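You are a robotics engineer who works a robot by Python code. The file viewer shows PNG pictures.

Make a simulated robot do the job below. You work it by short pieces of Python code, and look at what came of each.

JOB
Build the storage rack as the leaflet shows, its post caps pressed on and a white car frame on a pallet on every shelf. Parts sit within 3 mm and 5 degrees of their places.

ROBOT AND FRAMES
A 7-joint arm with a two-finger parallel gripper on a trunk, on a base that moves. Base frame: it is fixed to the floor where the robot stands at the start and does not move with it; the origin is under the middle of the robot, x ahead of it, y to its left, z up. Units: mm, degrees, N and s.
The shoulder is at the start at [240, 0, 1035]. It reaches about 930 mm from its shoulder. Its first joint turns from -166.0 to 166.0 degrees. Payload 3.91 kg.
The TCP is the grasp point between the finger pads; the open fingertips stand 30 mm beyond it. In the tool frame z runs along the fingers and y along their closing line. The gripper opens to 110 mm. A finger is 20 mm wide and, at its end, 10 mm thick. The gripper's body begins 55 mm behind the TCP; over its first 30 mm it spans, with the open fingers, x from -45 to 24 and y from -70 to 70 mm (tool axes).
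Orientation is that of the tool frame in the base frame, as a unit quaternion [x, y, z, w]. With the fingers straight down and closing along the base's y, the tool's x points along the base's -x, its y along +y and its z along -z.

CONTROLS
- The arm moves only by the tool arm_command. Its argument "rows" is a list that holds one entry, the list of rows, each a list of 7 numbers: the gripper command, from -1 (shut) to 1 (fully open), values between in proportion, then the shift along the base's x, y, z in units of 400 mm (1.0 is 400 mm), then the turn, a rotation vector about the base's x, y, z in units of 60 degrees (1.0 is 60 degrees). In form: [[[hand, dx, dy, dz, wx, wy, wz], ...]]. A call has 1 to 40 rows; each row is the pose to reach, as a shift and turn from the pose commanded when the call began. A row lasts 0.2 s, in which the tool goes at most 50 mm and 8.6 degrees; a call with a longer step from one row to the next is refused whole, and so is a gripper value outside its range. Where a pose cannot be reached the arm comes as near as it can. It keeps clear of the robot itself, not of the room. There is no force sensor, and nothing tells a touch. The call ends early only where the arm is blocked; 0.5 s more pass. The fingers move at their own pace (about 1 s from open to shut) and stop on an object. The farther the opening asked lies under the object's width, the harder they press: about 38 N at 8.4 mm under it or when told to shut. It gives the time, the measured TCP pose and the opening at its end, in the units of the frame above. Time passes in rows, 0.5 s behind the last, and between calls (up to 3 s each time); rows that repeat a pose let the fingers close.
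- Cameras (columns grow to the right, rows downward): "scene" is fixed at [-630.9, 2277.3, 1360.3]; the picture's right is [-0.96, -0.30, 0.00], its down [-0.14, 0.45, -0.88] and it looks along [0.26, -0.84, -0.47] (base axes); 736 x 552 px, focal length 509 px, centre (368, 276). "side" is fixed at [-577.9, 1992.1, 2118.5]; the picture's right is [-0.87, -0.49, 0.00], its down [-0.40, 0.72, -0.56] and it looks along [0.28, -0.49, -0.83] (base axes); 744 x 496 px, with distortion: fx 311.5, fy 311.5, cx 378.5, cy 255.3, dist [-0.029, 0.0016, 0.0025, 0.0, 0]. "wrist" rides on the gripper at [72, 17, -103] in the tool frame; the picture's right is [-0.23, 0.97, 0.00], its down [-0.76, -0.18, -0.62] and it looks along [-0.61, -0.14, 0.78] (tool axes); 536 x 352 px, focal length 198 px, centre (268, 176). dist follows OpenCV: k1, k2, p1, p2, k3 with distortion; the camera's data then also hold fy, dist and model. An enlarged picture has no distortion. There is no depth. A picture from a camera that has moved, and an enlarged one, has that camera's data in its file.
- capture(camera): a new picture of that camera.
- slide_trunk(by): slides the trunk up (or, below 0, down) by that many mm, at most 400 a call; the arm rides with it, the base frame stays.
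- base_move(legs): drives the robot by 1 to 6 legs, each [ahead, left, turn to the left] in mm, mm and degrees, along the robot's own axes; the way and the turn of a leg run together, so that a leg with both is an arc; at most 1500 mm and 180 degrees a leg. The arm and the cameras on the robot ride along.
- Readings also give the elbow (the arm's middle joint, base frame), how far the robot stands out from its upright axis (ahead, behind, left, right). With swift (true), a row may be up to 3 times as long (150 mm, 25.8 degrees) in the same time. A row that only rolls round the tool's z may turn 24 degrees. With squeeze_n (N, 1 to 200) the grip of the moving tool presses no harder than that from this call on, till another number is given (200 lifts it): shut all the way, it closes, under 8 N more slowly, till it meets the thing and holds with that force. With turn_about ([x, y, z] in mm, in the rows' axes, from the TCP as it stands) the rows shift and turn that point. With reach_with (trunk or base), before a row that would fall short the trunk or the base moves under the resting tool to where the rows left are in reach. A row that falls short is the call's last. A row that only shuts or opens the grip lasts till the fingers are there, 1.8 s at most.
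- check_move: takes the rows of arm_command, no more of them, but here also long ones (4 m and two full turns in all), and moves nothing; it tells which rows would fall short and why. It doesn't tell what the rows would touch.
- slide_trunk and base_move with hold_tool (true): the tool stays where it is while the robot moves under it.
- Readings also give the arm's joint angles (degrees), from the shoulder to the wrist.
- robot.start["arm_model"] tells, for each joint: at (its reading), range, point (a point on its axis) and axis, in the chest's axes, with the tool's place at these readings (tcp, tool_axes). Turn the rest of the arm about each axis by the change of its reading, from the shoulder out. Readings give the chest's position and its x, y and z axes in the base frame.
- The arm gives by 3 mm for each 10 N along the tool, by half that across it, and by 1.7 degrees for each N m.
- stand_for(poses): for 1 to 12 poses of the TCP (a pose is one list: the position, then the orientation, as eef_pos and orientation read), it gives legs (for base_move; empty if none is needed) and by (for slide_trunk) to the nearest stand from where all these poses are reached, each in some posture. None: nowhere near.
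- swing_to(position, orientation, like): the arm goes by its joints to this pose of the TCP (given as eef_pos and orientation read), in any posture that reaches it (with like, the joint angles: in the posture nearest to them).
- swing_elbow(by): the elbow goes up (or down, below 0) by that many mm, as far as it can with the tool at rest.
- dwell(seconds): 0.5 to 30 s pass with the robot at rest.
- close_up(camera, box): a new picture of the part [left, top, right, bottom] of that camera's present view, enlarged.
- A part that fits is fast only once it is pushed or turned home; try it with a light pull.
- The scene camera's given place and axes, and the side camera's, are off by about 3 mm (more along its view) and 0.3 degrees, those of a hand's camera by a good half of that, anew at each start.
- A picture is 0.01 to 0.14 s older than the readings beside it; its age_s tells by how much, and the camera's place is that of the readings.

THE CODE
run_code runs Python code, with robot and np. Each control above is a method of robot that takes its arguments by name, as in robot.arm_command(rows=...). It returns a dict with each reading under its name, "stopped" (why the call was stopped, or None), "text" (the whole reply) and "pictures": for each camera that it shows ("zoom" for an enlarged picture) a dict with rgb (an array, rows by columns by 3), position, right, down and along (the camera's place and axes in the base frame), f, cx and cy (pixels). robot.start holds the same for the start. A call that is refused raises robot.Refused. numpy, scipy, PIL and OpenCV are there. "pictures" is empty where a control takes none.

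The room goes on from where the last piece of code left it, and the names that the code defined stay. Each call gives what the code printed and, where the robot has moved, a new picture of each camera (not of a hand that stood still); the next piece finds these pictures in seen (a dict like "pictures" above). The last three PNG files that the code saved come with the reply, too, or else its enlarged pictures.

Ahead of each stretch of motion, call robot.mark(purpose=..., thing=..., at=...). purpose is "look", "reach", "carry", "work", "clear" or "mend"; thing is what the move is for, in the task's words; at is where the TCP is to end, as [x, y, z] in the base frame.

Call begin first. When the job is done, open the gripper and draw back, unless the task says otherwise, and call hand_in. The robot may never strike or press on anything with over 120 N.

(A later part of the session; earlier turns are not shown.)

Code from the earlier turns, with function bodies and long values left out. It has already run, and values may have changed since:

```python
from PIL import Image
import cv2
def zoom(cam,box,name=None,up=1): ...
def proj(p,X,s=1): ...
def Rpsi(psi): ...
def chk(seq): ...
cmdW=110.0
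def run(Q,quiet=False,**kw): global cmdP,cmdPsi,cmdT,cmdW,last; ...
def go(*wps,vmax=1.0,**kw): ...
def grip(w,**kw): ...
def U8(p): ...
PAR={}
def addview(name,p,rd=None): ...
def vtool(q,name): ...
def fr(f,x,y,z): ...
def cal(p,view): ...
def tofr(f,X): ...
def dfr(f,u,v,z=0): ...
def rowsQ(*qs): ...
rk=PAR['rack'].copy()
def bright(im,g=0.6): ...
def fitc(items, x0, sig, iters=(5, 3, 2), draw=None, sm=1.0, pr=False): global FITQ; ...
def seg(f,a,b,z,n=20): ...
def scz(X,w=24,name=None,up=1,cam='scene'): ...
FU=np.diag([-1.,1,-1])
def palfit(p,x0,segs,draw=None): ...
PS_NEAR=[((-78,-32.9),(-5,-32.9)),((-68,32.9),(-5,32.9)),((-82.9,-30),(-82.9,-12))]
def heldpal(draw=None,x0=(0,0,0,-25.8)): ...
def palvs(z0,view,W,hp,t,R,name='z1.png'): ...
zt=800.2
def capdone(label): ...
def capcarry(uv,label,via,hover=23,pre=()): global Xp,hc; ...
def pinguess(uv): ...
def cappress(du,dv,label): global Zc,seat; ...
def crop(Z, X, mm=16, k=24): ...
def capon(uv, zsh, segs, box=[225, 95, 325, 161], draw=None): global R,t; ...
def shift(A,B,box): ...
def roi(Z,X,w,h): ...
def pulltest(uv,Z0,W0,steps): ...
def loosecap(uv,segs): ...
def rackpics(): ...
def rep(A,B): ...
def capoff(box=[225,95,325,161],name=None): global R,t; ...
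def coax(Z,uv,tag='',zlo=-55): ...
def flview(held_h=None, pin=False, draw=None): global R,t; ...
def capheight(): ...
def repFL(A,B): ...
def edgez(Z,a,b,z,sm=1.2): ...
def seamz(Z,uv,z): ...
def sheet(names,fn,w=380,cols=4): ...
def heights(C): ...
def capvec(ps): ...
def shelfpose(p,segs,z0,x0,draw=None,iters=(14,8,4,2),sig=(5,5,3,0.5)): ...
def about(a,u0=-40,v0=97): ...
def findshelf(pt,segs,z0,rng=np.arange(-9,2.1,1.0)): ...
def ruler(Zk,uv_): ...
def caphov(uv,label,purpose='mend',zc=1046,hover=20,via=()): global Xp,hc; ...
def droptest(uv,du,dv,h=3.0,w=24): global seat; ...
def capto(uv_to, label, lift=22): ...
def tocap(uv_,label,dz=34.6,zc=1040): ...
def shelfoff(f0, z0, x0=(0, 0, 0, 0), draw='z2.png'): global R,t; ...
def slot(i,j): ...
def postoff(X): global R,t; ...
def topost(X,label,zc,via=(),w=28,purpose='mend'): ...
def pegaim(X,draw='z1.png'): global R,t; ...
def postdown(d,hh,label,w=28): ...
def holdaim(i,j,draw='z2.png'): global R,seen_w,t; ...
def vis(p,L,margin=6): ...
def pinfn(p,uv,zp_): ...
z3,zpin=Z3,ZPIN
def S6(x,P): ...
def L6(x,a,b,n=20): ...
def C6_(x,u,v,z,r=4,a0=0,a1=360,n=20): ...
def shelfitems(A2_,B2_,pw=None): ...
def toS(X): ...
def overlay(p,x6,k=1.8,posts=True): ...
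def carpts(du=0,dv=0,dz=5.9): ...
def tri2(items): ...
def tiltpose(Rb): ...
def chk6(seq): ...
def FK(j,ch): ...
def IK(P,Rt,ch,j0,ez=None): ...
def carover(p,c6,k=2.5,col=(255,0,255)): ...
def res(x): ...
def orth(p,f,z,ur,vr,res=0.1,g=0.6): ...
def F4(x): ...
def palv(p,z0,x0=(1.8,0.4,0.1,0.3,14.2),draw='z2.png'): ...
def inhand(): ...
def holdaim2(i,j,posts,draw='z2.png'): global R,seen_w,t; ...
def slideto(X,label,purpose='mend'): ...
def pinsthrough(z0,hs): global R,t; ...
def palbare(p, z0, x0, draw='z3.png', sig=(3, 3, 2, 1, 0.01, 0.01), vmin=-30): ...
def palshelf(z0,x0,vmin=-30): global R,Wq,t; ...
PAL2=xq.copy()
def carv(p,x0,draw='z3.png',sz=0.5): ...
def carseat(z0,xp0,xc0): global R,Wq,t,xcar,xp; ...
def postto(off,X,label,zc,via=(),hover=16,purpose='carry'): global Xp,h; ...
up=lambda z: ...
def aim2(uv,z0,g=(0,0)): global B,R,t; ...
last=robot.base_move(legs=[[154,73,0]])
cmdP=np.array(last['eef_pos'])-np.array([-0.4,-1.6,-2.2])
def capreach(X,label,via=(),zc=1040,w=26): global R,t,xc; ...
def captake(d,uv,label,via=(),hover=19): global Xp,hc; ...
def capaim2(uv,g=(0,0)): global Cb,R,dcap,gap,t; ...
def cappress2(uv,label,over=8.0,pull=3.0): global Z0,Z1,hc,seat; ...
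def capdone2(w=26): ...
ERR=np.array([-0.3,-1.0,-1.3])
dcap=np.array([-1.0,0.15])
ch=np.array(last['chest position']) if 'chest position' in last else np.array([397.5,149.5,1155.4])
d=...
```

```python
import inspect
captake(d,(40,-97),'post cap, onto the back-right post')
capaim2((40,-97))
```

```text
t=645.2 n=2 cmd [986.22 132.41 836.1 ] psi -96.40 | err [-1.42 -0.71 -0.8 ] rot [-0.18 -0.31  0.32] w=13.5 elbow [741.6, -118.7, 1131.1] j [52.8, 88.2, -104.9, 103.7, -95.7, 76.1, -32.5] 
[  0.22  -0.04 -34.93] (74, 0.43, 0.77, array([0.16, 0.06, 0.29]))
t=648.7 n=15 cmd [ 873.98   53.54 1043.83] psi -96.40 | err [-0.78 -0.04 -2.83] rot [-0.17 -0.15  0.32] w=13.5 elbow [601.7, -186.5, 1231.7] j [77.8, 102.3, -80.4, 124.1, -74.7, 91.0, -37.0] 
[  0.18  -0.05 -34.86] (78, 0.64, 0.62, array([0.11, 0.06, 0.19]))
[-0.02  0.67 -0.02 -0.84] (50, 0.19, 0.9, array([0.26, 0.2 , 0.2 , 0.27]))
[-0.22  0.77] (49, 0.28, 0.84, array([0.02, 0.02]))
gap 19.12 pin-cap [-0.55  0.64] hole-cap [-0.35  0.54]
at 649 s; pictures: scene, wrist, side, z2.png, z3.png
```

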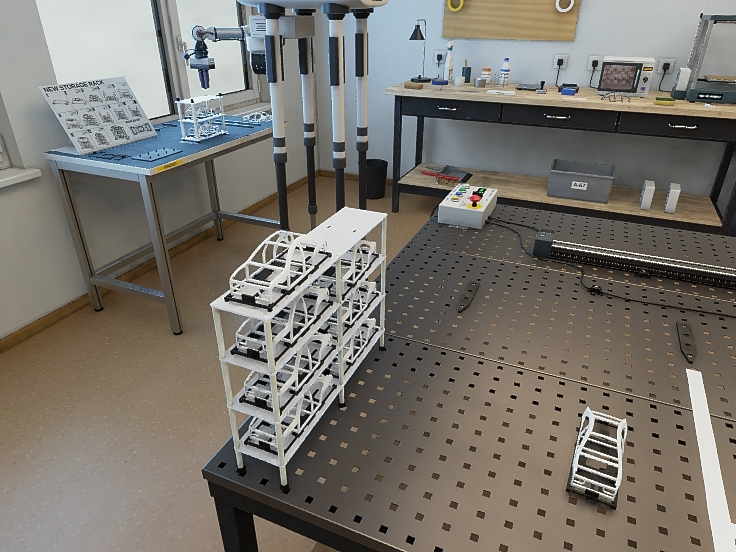

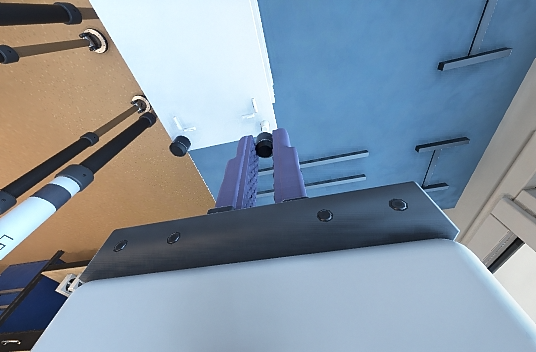

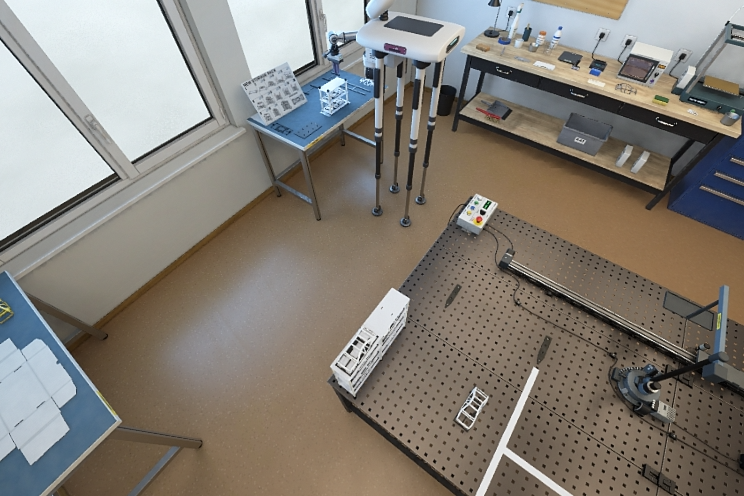

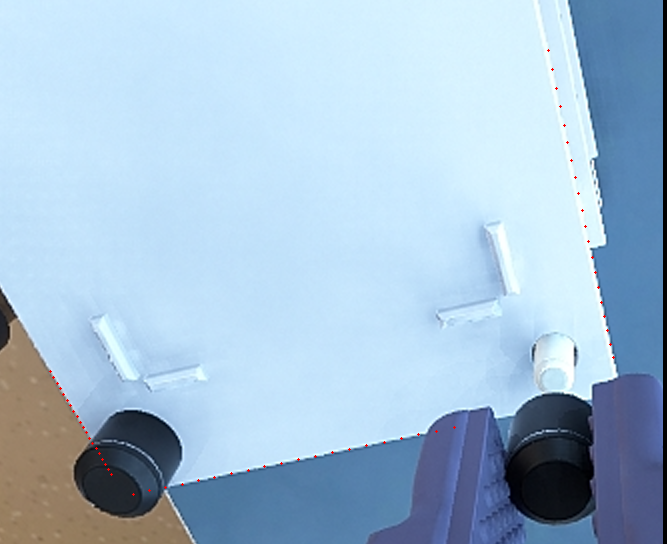

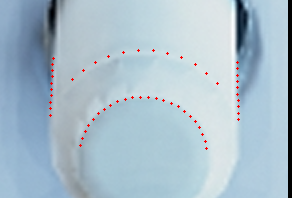

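```python
dcap=dcap*0.8
cappress2((40,-97),'post cap, pressed on',pull=2.2)
```

```text
t=649.7 n=4 cmd [ 873.59   54.1  1018.02] psi -96.40 | err [-0.09 -1.3  -0.72] rot [-0.17 -0.15  0.32] w=13.5 elbow [605.4, -188.5, 1222.7] j [77.7, 100.8, -83.5, 125.1, -77.8, 89.1, -36.4] 
[  0.14  -0.14 -34.82] (77, 0.49, 0.65, array([0.09, 0.06, 0.16]))
t=651.4 n=7 cmd [ 873.59   54.1  1013.72] psi -96.40 | err [-1.29 -0.3  -0.42] rot [-0.18 -0.31  0.32] w=13.5 elbow [606.8, -190.3, 1218.2] j [77.7, 100.5, -84.0, 125.4, -78.2, 88.7, -36.2] 
[  0.13  -0.05 -34.78] (79, 0.7, 0.58, array([0.13, 0.07, 0.24]))
t=652.0 n=2 cmd [ 873.59   54.1  1016.22] psi -96.40 | err [-0.49 -1.6  -1.62] rot [-0.18 -0.31  0.32] w=13.5 elbow [603.4, -192.4, 1220.8] j [77.7, 100.7, -83.8, 125.4, -78.0, 88.9, -36.3] 
finger rise 2.11, shelf and post rise 1.91
at 652 s; pictures: scene, wrist, side, z1.png
```

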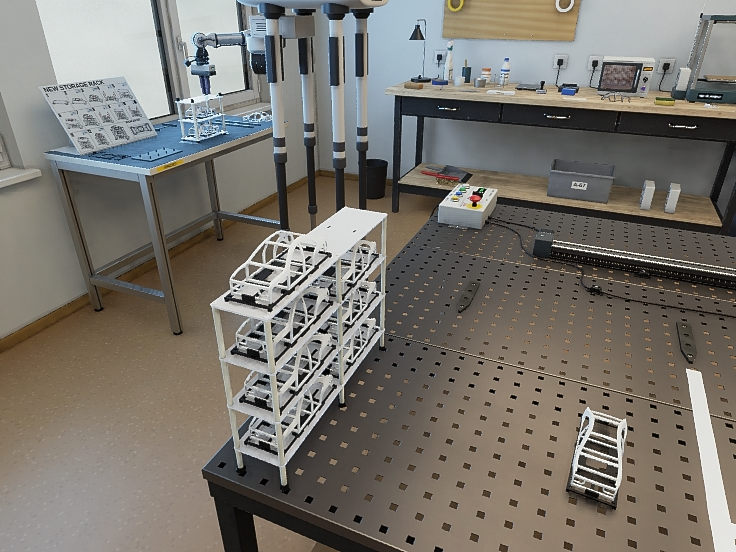

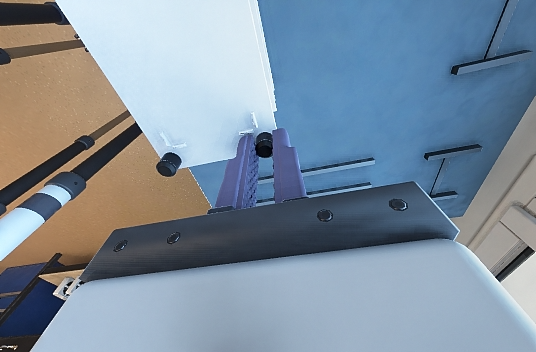

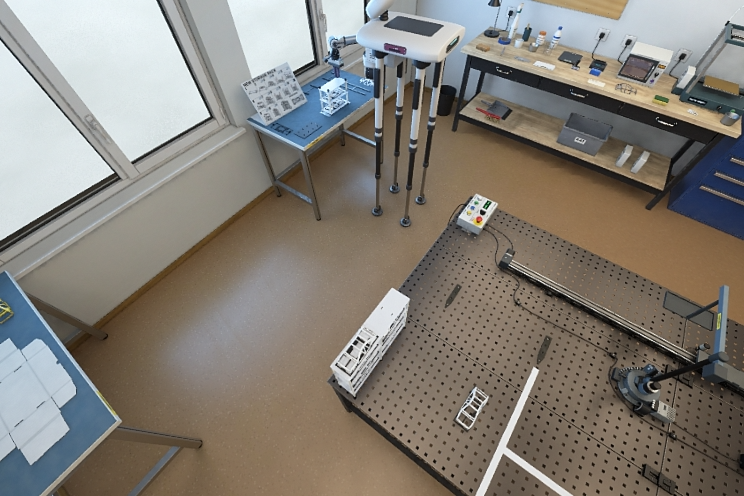

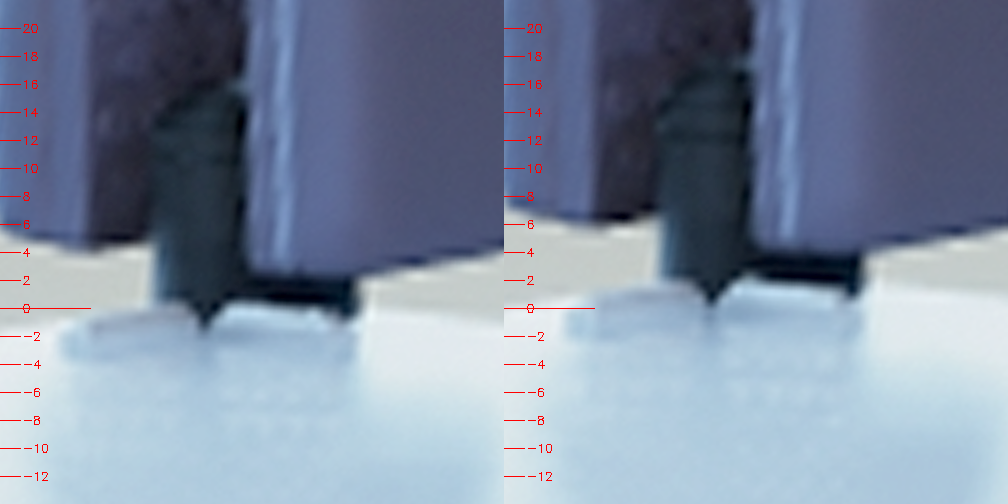

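```python
capdone2()
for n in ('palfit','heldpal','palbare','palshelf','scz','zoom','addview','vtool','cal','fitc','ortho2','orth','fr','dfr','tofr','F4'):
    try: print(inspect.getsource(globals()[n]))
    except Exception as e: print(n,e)
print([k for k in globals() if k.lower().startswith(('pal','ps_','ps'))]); print(PS_NEAR); print({k:v for k,v in PAR.items() if not k.startswith('cam')} .keys())
```

```text
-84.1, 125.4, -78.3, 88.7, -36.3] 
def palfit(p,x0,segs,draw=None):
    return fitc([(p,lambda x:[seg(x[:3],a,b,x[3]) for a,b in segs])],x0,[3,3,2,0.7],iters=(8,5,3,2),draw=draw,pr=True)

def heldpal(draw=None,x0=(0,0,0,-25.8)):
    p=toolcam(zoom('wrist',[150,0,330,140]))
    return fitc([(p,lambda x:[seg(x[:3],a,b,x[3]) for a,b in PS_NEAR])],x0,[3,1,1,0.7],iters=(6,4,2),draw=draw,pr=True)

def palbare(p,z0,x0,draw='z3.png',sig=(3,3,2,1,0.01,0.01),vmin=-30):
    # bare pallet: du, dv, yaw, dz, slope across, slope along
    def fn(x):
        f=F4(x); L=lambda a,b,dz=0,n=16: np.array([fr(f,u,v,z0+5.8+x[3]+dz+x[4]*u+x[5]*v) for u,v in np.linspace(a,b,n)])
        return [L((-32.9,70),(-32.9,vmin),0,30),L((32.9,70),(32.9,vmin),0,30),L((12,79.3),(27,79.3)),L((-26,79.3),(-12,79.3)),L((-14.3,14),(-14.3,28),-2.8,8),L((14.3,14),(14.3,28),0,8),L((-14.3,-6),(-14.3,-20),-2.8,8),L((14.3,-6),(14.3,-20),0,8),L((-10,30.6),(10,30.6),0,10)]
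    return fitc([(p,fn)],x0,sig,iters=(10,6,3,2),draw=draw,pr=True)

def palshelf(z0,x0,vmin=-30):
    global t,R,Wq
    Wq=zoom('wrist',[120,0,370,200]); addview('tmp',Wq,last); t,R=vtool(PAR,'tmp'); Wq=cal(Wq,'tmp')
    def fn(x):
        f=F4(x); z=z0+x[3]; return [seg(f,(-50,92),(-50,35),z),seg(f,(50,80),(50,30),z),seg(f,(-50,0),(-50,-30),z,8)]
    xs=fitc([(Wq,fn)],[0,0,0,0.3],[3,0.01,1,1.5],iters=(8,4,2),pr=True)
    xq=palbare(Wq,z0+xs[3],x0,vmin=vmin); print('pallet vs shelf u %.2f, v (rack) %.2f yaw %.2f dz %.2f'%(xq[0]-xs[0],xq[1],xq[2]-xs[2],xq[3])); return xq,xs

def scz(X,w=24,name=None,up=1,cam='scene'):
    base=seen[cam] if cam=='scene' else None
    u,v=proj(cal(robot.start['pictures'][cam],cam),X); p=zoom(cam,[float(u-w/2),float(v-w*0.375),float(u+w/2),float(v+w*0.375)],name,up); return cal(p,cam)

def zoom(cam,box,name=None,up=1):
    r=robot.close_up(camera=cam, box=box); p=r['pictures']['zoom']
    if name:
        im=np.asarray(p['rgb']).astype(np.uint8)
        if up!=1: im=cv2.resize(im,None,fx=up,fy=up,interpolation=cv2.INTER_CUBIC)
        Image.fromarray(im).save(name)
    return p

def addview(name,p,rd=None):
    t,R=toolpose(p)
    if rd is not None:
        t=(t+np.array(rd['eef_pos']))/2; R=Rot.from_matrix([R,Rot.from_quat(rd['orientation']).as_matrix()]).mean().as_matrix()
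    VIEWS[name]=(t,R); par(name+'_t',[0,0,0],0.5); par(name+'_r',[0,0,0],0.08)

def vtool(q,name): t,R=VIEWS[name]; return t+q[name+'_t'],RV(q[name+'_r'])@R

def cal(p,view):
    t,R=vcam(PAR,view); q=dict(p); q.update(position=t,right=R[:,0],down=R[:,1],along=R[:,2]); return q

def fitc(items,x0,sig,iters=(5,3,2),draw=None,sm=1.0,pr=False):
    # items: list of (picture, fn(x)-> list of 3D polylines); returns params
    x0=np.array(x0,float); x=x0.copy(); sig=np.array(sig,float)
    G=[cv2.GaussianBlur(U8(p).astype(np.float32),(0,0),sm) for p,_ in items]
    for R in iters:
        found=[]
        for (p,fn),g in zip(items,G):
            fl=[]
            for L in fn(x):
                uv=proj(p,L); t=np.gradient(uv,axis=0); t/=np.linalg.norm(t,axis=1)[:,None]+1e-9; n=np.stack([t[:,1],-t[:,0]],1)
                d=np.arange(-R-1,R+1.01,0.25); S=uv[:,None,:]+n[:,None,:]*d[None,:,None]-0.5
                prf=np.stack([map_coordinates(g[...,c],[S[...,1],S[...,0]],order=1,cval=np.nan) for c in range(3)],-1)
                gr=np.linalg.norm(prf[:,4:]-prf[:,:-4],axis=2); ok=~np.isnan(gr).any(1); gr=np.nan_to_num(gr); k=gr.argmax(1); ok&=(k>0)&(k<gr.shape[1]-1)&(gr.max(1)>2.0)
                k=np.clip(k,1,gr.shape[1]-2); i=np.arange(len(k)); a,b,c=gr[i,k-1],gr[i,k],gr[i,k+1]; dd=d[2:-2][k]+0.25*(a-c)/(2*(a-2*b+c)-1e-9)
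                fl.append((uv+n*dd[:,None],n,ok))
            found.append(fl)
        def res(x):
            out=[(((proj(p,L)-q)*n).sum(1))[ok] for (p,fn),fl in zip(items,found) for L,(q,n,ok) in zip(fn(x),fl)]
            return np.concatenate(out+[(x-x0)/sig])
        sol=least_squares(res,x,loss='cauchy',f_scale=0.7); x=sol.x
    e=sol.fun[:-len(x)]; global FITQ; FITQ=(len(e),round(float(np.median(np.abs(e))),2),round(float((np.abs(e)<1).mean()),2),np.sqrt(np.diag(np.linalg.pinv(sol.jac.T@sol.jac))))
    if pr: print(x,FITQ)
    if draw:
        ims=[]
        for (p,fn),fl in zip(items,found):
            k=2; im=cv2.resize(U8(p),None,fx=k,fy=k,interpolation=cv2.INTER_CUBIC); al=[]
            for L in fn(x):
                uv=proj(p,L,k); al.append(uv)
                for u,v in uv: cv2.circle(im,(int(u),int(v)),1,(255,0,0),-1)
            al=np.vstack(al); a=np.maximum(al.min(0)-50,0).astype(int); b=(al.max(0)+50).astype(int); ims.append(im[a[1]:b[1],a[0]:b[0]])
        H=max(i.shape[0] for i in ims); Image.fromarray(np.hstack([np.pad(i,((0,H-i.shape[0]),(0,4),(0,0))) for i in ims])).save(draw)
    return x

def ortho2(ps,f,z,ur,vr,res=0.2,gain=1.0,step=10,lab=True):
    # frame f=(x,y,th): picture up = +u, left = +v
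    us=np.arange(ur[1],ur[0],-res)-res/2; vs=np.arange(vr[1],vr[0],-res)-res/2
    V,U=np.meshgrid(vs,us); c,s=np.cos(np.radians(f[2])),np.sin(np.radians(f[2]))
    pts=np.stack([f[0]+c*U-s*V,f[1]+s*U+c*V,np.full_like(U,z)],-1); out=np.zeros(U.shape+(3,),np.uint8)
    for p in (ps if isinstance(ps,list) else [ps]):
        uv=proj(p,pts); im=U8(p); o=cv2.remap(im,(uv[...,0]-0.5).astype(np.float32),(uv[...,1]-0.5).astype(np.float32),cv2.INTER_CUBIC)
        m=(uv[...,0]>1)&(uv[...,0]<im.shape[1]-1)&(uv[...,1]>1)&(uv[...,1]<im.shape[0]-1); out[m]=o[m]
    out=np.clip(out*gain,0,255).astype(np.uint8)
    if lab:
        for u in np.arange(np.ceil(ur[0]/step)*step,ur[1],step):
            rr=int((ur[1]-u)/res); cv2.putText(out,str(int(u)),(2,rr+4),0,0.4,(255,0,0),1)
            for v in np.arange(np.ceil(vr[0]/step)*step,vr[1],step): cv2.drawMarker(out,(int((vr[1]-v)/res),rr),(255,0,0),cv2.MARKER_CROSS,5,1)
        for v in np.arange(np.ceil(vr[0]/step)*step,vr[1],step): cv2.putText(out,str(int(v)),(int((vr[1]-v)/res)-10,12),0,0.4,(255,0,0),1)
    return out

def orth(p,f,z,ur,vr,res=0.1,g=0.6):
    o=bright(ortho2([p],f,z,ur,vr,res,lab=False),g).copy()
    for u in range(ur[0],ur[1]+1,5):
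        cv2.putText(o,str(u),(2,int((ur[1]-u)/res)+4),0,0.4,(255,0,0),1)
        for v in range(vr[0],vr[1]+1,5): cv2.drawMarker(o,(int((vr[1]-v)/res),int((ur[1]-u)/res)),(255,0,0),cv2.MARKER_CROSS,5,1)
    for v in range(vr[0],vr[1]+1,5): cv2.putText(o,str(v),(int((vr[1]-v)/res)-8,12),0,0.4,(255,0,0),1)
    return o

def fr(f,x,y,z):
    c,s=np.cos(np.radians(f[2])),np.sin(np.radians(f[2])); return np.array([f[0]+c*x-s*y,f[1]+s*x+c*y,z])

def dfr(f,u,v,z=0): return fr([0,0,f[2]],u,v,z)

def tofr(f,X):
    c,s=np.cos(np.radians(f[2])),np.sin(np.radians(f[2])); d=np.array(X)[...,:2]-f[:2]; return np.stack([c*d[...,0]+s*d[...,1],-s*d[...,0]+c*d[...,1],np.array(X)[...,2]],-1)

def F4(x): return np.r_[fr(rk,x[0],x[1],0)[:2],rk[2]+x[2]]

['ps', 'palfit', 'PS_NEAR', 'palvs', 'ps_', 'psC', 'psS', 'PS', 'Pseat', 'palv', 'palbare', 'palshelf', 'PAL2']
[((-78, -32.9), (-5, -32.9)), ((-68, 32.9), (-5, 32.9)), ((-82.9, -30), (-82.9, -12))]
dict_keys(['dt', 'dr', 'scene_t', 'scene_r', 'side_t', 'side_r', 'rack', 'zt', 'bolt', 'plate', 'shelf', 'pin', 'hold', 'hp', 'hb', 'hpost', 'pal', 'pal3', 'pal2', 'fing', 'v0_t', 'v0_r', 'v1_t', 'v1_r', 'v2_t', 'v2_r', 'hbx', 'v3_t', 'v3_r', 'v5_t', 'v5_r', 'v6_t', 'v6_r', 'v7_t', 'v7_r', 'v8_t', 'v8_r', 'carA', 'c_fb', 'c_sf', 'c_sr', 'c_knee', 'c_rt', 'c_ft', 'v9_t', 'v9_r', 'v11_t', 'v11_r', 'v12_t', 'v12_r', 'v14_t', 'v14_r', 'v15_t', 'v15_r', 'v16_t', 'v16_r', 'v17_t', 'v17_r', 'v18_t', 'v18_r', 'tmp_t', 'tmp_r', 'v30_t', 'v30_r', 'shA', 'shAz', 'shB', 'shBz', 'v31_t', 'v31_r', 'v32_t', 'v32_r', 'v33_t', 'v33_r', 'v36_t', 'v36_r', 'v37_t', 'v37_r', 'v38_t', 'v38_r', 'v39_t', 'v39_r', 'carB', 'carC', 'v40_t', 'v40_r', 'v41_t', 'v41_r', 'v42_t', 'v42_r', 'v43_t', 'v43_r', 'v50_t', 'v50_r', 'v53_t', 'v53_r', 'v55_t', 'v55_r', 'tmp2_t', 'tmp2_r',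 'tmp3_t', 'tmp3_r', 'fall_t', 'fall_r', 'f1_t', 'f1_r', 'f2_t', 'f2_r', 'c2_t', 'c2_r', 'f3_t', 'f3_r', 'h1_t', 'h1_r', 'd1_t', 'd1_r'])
at 653 s; pictures: scene, wrist, side
```

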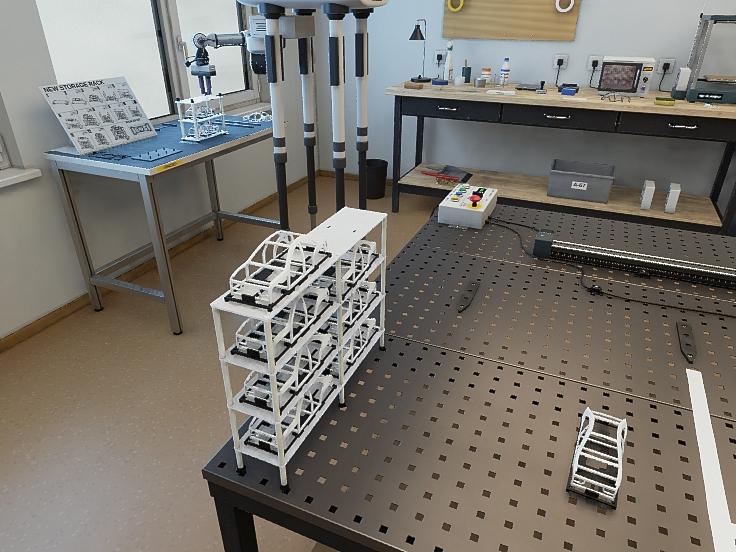

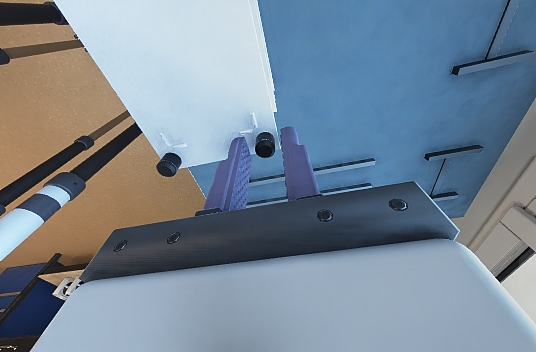

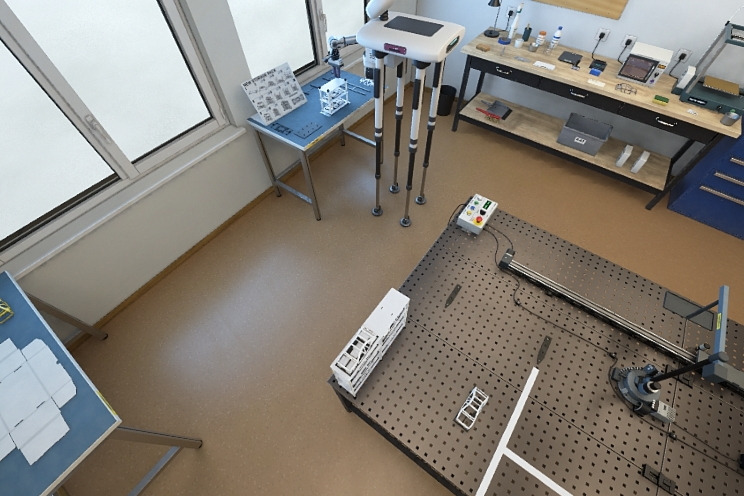

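```python
print(PAR['pal'],PAR['pal3'],PAR['pal2'],PAL2)
Xp1=np.array([1024.6,580,805.])
A=scz(Xp1,90); B=scz(Xp1,70,cam='side')
fp=[1024.6,580,-5]
def ov(p,k=1):
    im=bright(U8(p),0.7).copy()
    pts=[fr(fp,a,b,806) for a,b in((-82.9,-32.9),(79.3,-32.9),(79.3,32.9),(-82.9,32.9))]
    for q in proj(p,np.array(pts)): cv2.circle(im,(int(q[0]),int(q[1])),3,(255,0,0),1)
    for q in proj(p,np.array([[1081,195,800.],[1153,605,800.]])): cv2.circle(im,(int(q[0]),int(q[1])),4,(0,255,0),1)
    return im
a,b=ov(A),ov(B); H=max(a.shape[0],b.shape[0]); Image.fromarray(np.hstack([np.pad(i,((0,H-i.shape[0]),(0,4),(0,0))) for i in(a,b)])).save('z1.png')
print(chk([(np.array([873,54,1060.]),-96.4),(np.array([900,300,1060.]),-130),(np.array([1010,580,900.]),-185),(np.array([1010,580,832.]),-185)]))
```

```text
[ 82.86  32.92 805.46] [893.5  325.19  -6.44] [1006.93  494.45   -6.05] [-0.3   0.62 -0.01  0.48  0.    0.  ]
every row is in reach
at 653 s; pictures: scene, wrist, side, z1.png
```

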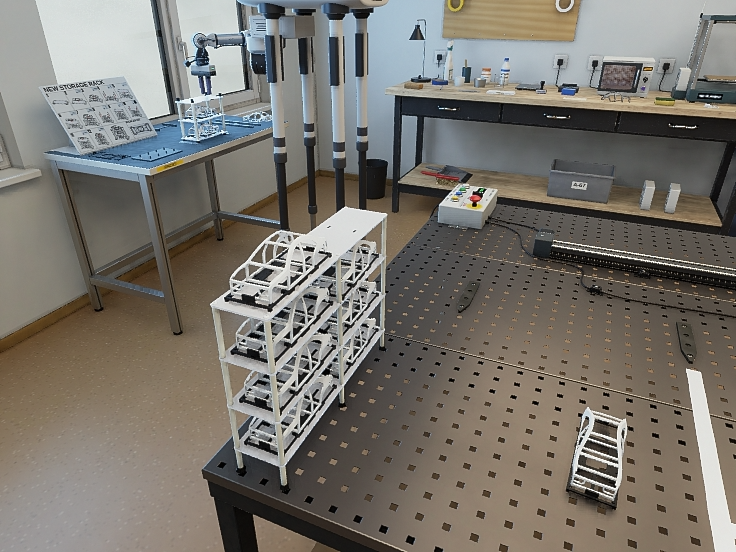

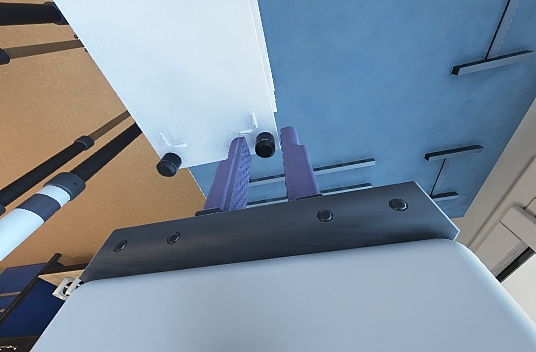

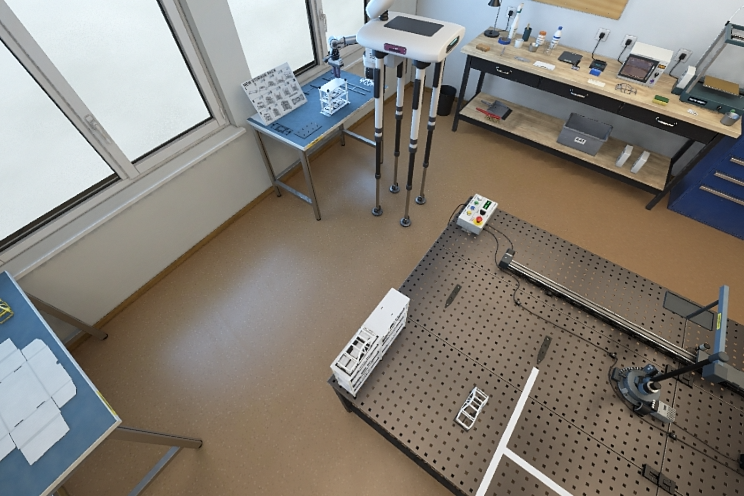

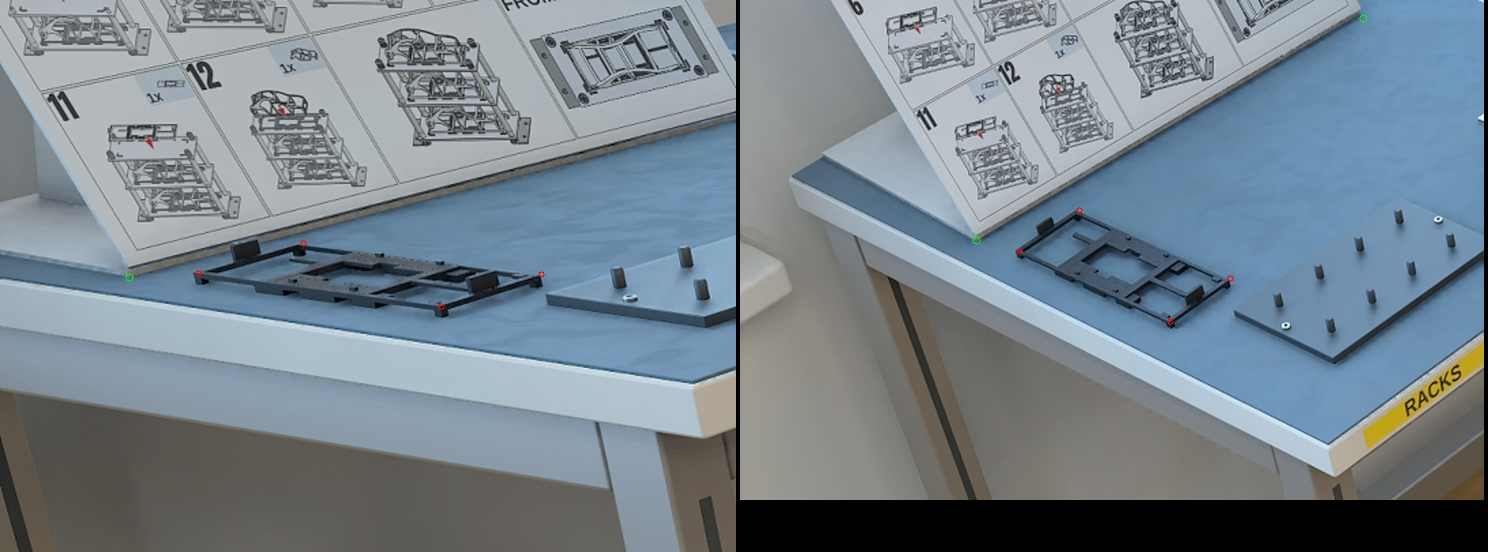

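```python
fp=np.array([1024.6,580,175.])
robot.mark(purpose='reach',thing='pallet for the top shelf',at=[1024.6,580.0,831.5])
go(dict(P=np.r_[cmdP[:2],1046],v=0.45,r=10),dict(P=[955,330,1050],psi=-145,w=76,r=90),dict(P=np.r_[fp[:2]-ERR[:2],905],psi=-185,r=20),dict(P=np.r_[fp[:2]-ERR[:2],860],v=0.4))
Wq=zoom('wrist',[150,0,350,160]); addview('tmp',Wq,last); t,R=vtool(PAR,'tmp'); Wq=cal(Wq,'tmp')
xp=palfit(Wq,[*fp,805.5],PS_NEAR,draw='z2.png'); print(t,xp[:2]-t[:2])
```

```text
t=657.4 n=17 cmd [1024.9  581.   860. ] psi -185.00 | err [ 0.  -0.8 -0.9] rot [-0.44  0.48  0.64] w=75.9 elbow [832.6, 284.5, 1136.5] j [-16.8, 89.3, -106.7, 47.4, -79.0, 77.7, 67.1] 
[1025.72  579.66  174.96  806.18] (60, 0.16, 1.0, array([0.08, 0.13, 0.16, 0.29]))
[1024.16  579.26  859.52] [1.56 0.41]
at 657 s; pictures: scene, wrist, side, z2.png
```

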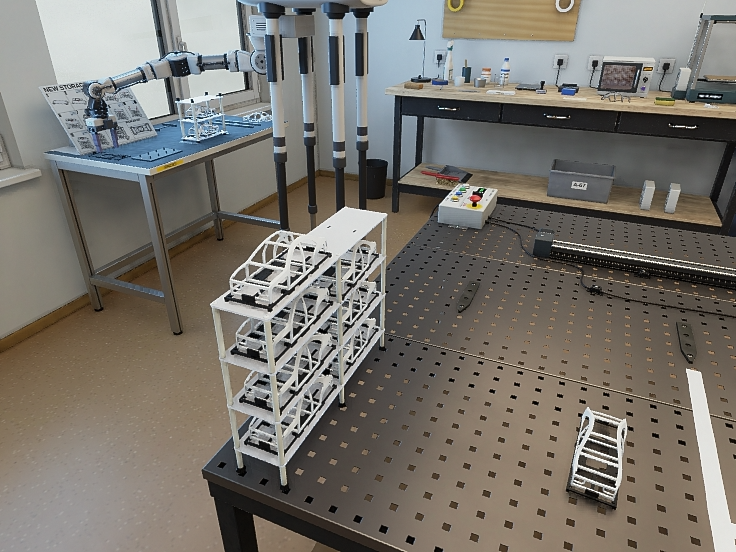

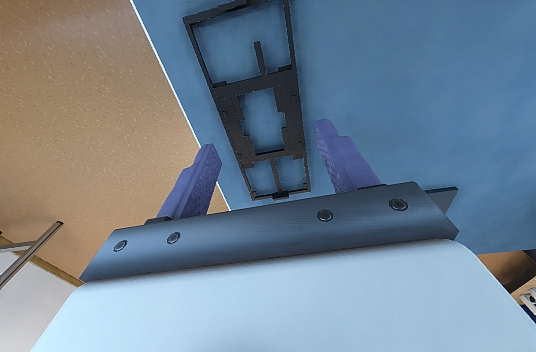

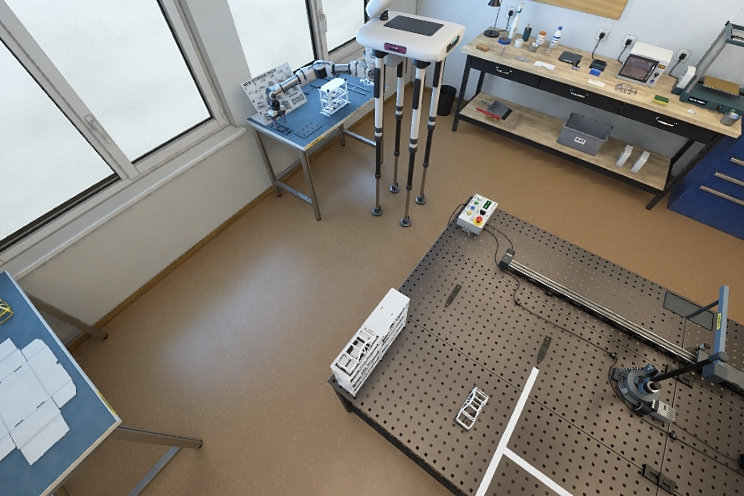

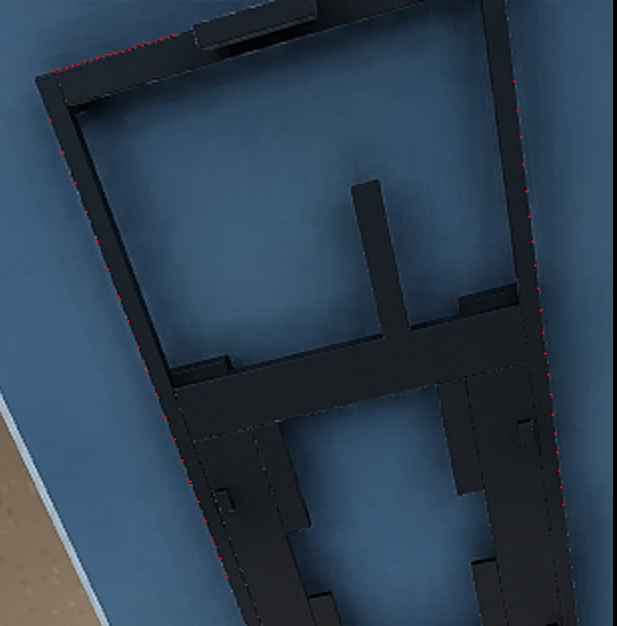

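```python
Pg=cmdP+np.r_[xp[:2]-t[:2],(xp[3]+25.7)-t[2]]
go(dict(P=Pg+[0,0,12],psi=-185.5,v=0.3,r=3),dict(P=Pg,v=0.12))
grip(60.5)
hp0=heldpal()
robot.mark(purpose='carry',thing='pallet, onto the top shelf',at=[float(rk[0]),float(rk[1]),float(z3+31.5)])
go(dict(P=cmdP+[0,0,14],v=0.2))
hp=heldpal('z2.png')
```

```text
t=658.7 n=4 cmd [1026.46  581.41  832.37] psi -185.50 | err [ 0.24 -2.31 -1.77] rot [-0.33  0.25  0.46] w=75.9 elbow [827.5, 291.3, 1119.8] j [-18.1, 86.7, -107.4, 44.5, -79.7, 75.9, 66.5] 
t=659.6 n=1 cmd [1026.46  581.41  832.37] psi -185.50 | err [ 0.24 -2.31 -1.77] rot [-0.45  0.25  0.46] w=65.4 elbow [827.5, 291.3, 1119.8] j [-18.1, 86.7, -107.4, 44.5, -79.7, 75.9, 66.5] 
[  0.54  -0.01   0.16 -24.58] (57, 0.2, 0.98, array([0.07, 0.13, 0.14, 0.2 ]))
t=660.4 n=2 cmd [1026.46  581.41  846.37] psi -185.50 | err [ 0.04 -1.11 -0.67] rot [-0.34  0.13  0.34] w=65.4 elbow [830.4, 291.4, 1127.3] j [-17.7, 87.9, -107.1, 45.5, -79.4, 76.8, 67.0] 
[  0.58  -0.01   0.14 -24.52] (57, 0.17, 0.98, array([0.07, 0.12, 0.14, 0.19]))
at 660 s; pictures: scene, wrist, side, z2.png
```

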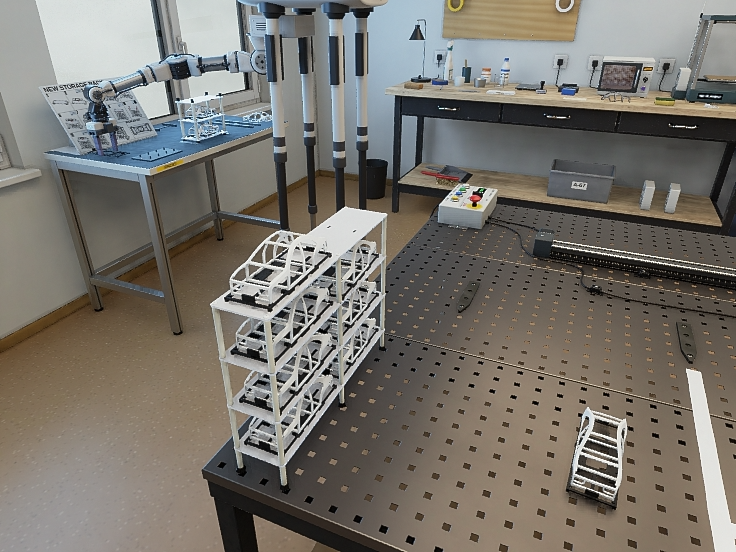

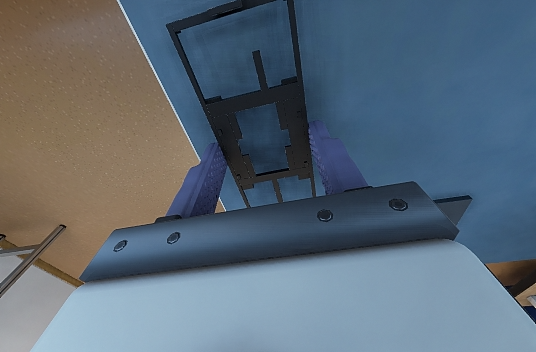

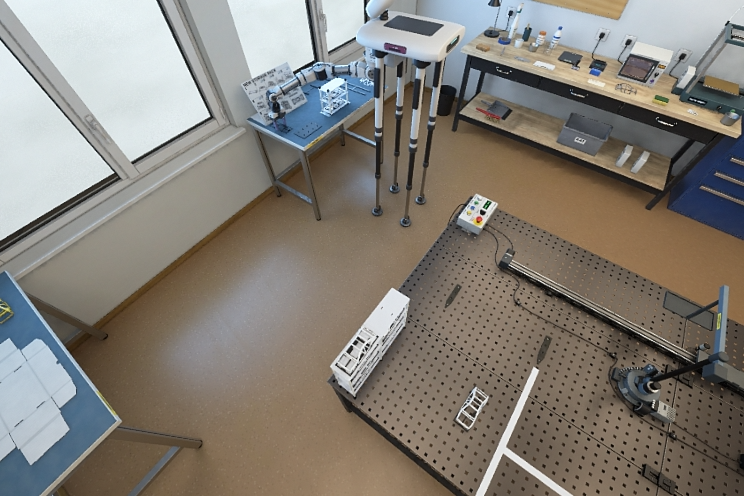

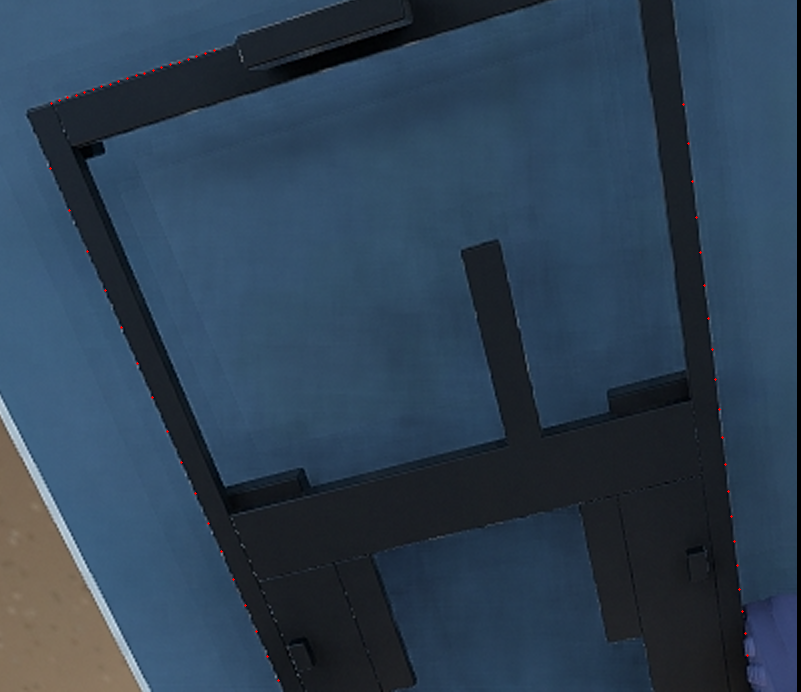

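```python
Ph=fr(rk,0,hp[0],z3+5.8-hp[3]+9)-ERR
go(dict(P=cmdP+[-6,-6,50],v=0.6,r=30),dict(P=[905,400,1050],psi=-128,r=60,v=0.85),dict(P=np.r_[Ph[:2],1048],psi=-96.75,r=12,v=0.8),dict(P=Ph,v=0.2))
hp=heldpal()
Wq=zoom('wrist',[120,0,370,200],'z1.png',2); addview('tmp',Wq,last); t,R=vtool(PAR,'tmp'); Wq=cal(Wq,'tmp')
def fn(x):
    f=F4(x); z=z3+x[3]; return [seg(f,(-50,85),(-50,35),z),seg(f,(50,75),(50,30),z),seg(f,(-50,-30),(-50,-80),z,8)]
xs=fitc([(Wq,fn)],[0,0,0,0.3],[3,0.01,1,1.5],iters=(8,4,2),pr=True,draw='z2.png')
Cp=t+R@FU@np.array([hp[0],hp[1],hp[3]]); ax=R@FU@np.array([np.cos(np.radians(hp[2])),np.sin(np.radians(hp[2])),0])
print('pallet centre in rack',tofr(rk,Cp),'yaw',np.degrees(np.arctan2(ax[1],ax[0]))+90-rk[2],'slope',ax[2])
```

```text
t=664.8 n=20 cmd [ 845.04  154.75 1018.53] psi -96.75 | err [-1.44 -3.05 -1.13] rot [-0.18 -0.31  0.26] w=65.4 elbow [668.8, -165.6, 1210.7] j [66.7, 98.9, -80.9, 132.9, -77.6, 90.6, -17.0] 
[  0.56  -0.01   0.14 -24.48] (57, 0.17, 0.98, array([0.07, 0.12, 0.14, 0.19]))
[ 0.22  0.    0.03 -0.21] (43, 0.16, 0.98, array([0.15, 0.01, 0.15, 0.19]))
pallet centre in rack [ -0.72  -1.87 992.97] yaw 0.08868672864682825 slope 0.0021267153598989773
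at 665 s; pictures: scene, wrist, side, z1.png, z2.png
```

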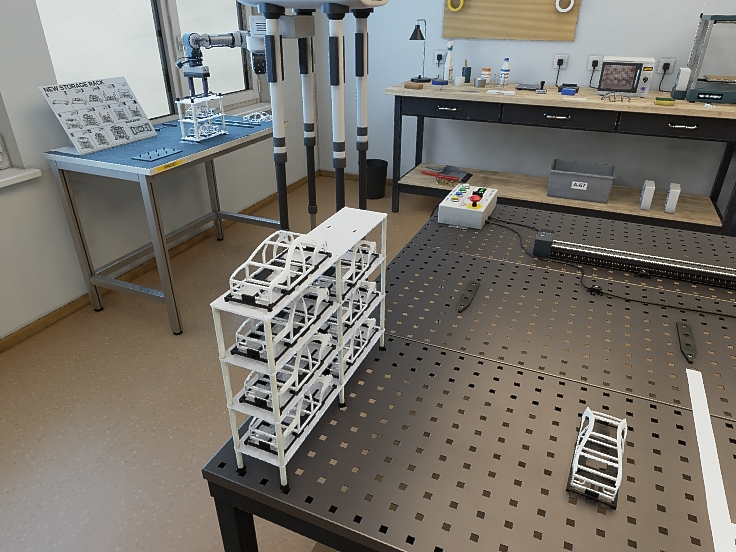

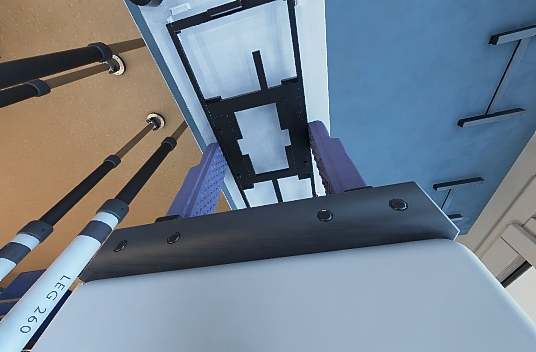

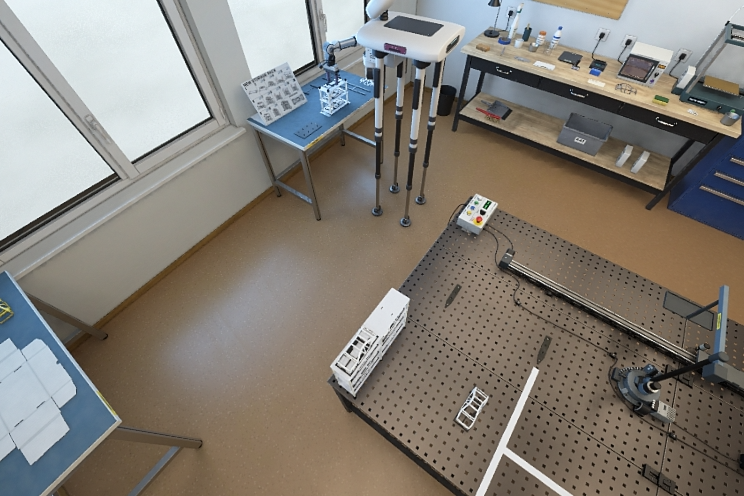

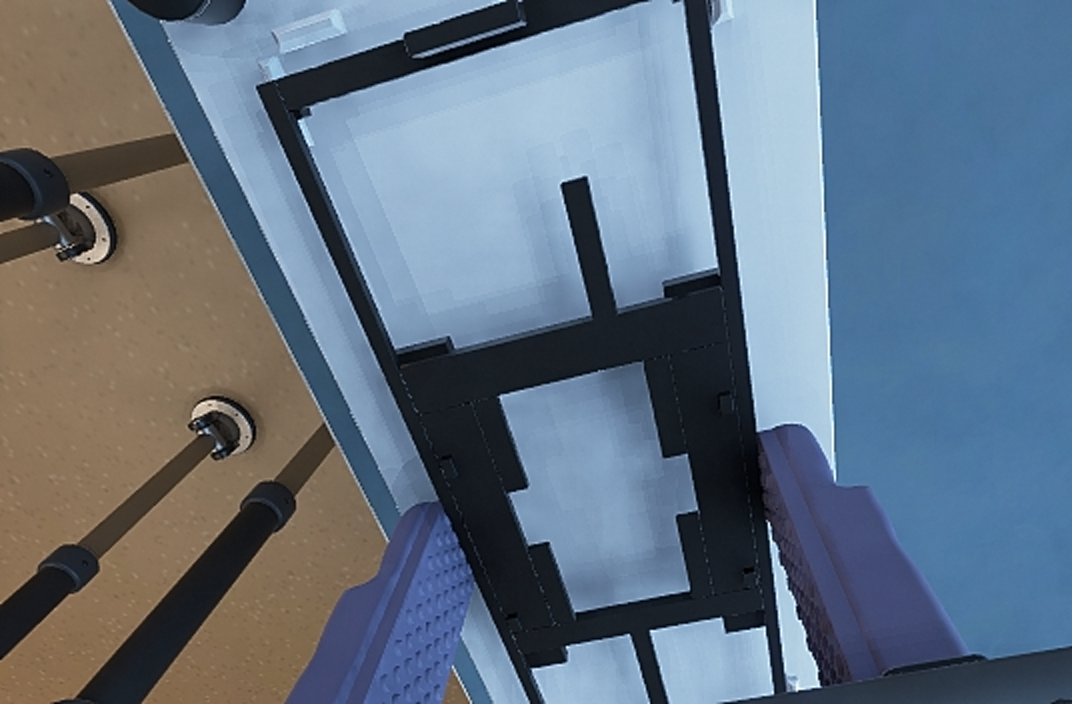

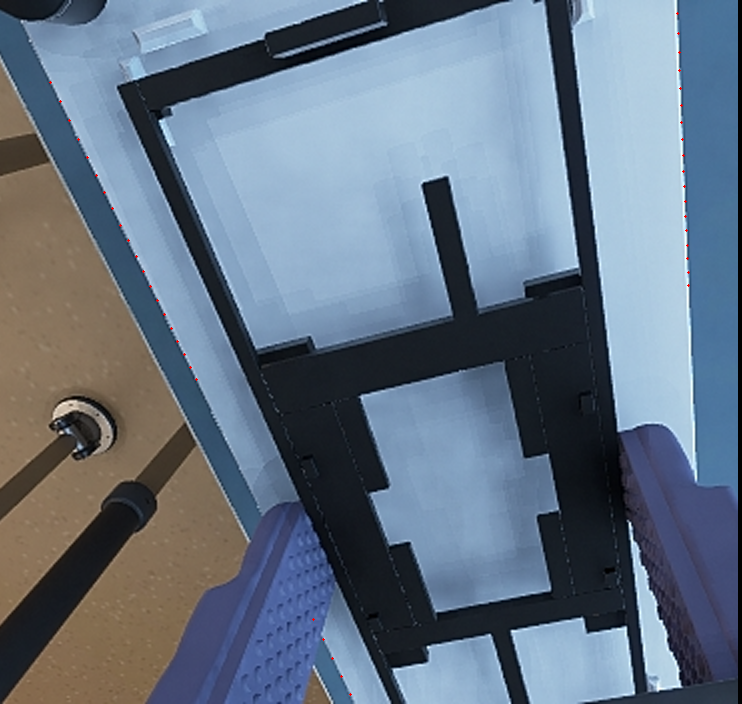

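```python
W2=cal(zoom('wrist',[140,0,220,50]),'tmp')
o1=orth(W2,rk,z3-0.2,(-45,-10),(65,100),0.06,1.6); o2=orth(W2,rk,z3+2.3,(-45,-10),(65,100),0.06,1.6)
Image.fromarray(np.hstack([o1,o2])).save('z1.png'); print(W2['position'],tofr(rk,W2['position']))
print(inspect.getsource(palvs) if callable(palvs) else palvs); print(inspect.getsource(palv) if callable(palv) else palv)
```

```text
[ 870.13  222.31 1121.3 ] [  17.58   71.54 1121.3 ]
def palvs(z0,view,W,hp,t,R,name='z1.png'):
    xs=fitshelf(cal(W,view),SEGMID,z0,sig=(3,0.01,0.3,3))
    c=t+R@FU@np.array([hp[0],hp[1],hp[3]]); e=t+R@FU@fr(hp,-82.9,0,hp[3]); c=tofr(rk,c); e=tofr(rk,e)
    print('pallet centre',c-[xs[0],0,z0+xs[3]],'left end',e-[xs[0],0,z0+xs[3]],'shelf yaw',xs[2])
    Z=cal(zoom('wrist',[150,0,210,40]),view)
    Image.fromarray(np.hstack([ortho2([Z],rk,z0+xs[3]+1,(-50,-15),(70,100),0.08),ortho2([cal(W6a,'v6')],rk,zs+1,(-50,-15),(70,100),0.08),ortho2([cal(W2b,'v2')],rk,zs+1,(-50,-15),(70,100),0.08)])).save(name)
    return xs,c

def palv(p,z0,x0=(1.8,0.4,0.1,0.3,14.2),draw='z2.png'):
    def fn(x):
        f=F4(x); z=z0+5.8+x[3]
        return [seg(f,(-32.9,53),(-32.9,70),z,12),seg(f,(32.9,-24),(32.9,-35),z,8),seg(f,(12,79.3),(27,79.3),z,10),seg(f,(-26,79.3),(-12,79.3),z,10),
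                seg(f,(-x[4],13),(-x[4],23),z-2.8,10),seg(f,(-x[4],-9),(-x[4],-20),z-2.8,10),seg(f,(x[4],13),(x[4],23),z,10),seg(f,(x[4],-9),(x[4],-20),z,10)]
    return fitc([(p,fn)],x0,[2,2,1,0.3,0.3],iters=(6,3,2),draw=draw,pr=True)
at 665 s; pictures: z1.png
```

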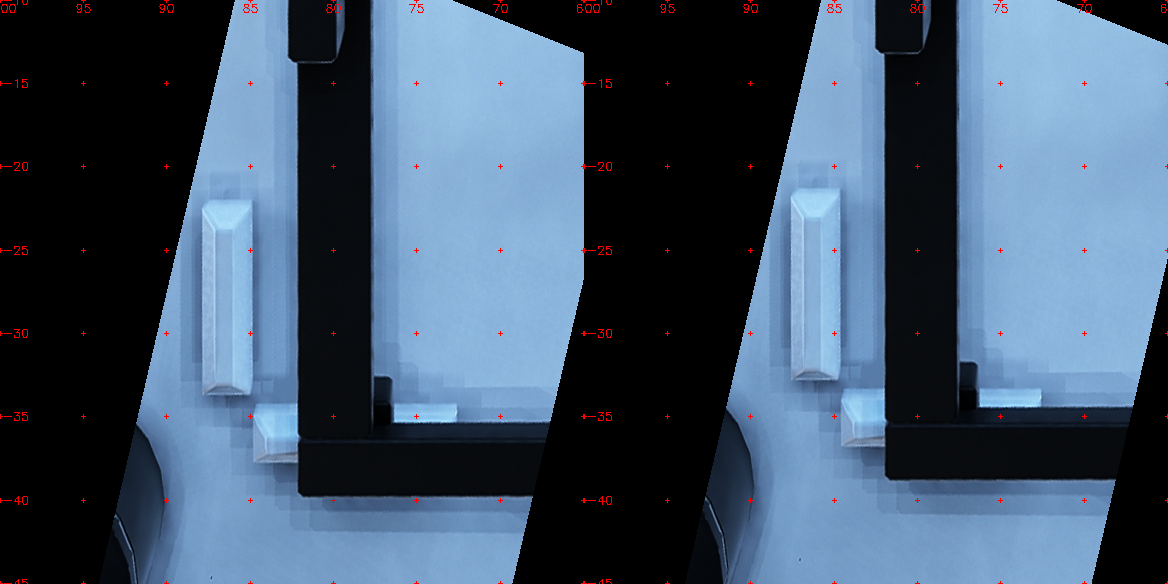

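```python
def palnow():
    global t,R,Wq,xs,Cp,hp
    hp=heldpal()
    Wq=zoom('wrist',[120,0,370,200]); addview('tmp',Wq,last); t,R=vtool(PAR,'tmp'); Wq=cal(Wq,'tmp')
    xs=fitc([(Wq,fn)],[0,0,0,0.0],[3,0.01,1,1.5],iters=(8,4,2),pr=True)
    Cp=tofr(rk,t+R@FU@np.array([hp[0],hp[1],hp[3]])); ax=R@FU@np.array([np.cos(np.radians(hp[2])),np.sin(np.radians(hp[2])),0])
    print('pallet centre in rack',Cp,'rel u %.2f'%(Cp[0]-xs[0]),'gap %.2f'%(Cp[2]-5.8-z3-xs[3]),'yaw',np.degrees(np.arctan2(ax[1],ax[0]))+90-rk[2]-xs[2])
    W2=cal(zoom('wrist',[140,0,220,50]),'tmp')
    o1=orth(W2,rk,z3+xs[3],(-45,-10),(65,100),0.06,1.6); o2=orth(W2,rk,Cp[2],(-45,-10),(65,100),0.06,1.6)
    Image.fromarray(np.hstack([o1,o2])).save('z1.png')
P1=cmdP+dfr(rk,0.8,2.1,-5.0)
run(rowsQ((cmdP+dfr(rk,0.5,1.3,-2),cmdW),(P1,cmdW)))
palnow()
```

```text
t=665.6 n=2 cmd [ 846.07  156.75 1013.53] psi -96.75 | err [-1.27 -3.25 -0.93] rot [-0.18 -0.31  0.26] w=65.4 elbow [671.4, -165.3, 1210.3] j [66.1, 98.7, -81.7, 132.9, -78.3, 90.2, -16.6] 
[  0.55   0.04   0.2  -24.45] (57, 0.16, 0.98, array([0.07, 0.12, 0.14, 0.19]))
[ 1.11 -0.   -0.02 -0.16] (43, 0.2, 1.0, array([0.16, 0.01, 0.16, 0.17]))
pallet centre in rack [  1.08   0.18 988.37] rel u -0.03 gap 4.83 yaw 0.13495285463733017
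at 666 s; pictures: scene, wrist, side, z1.png
```

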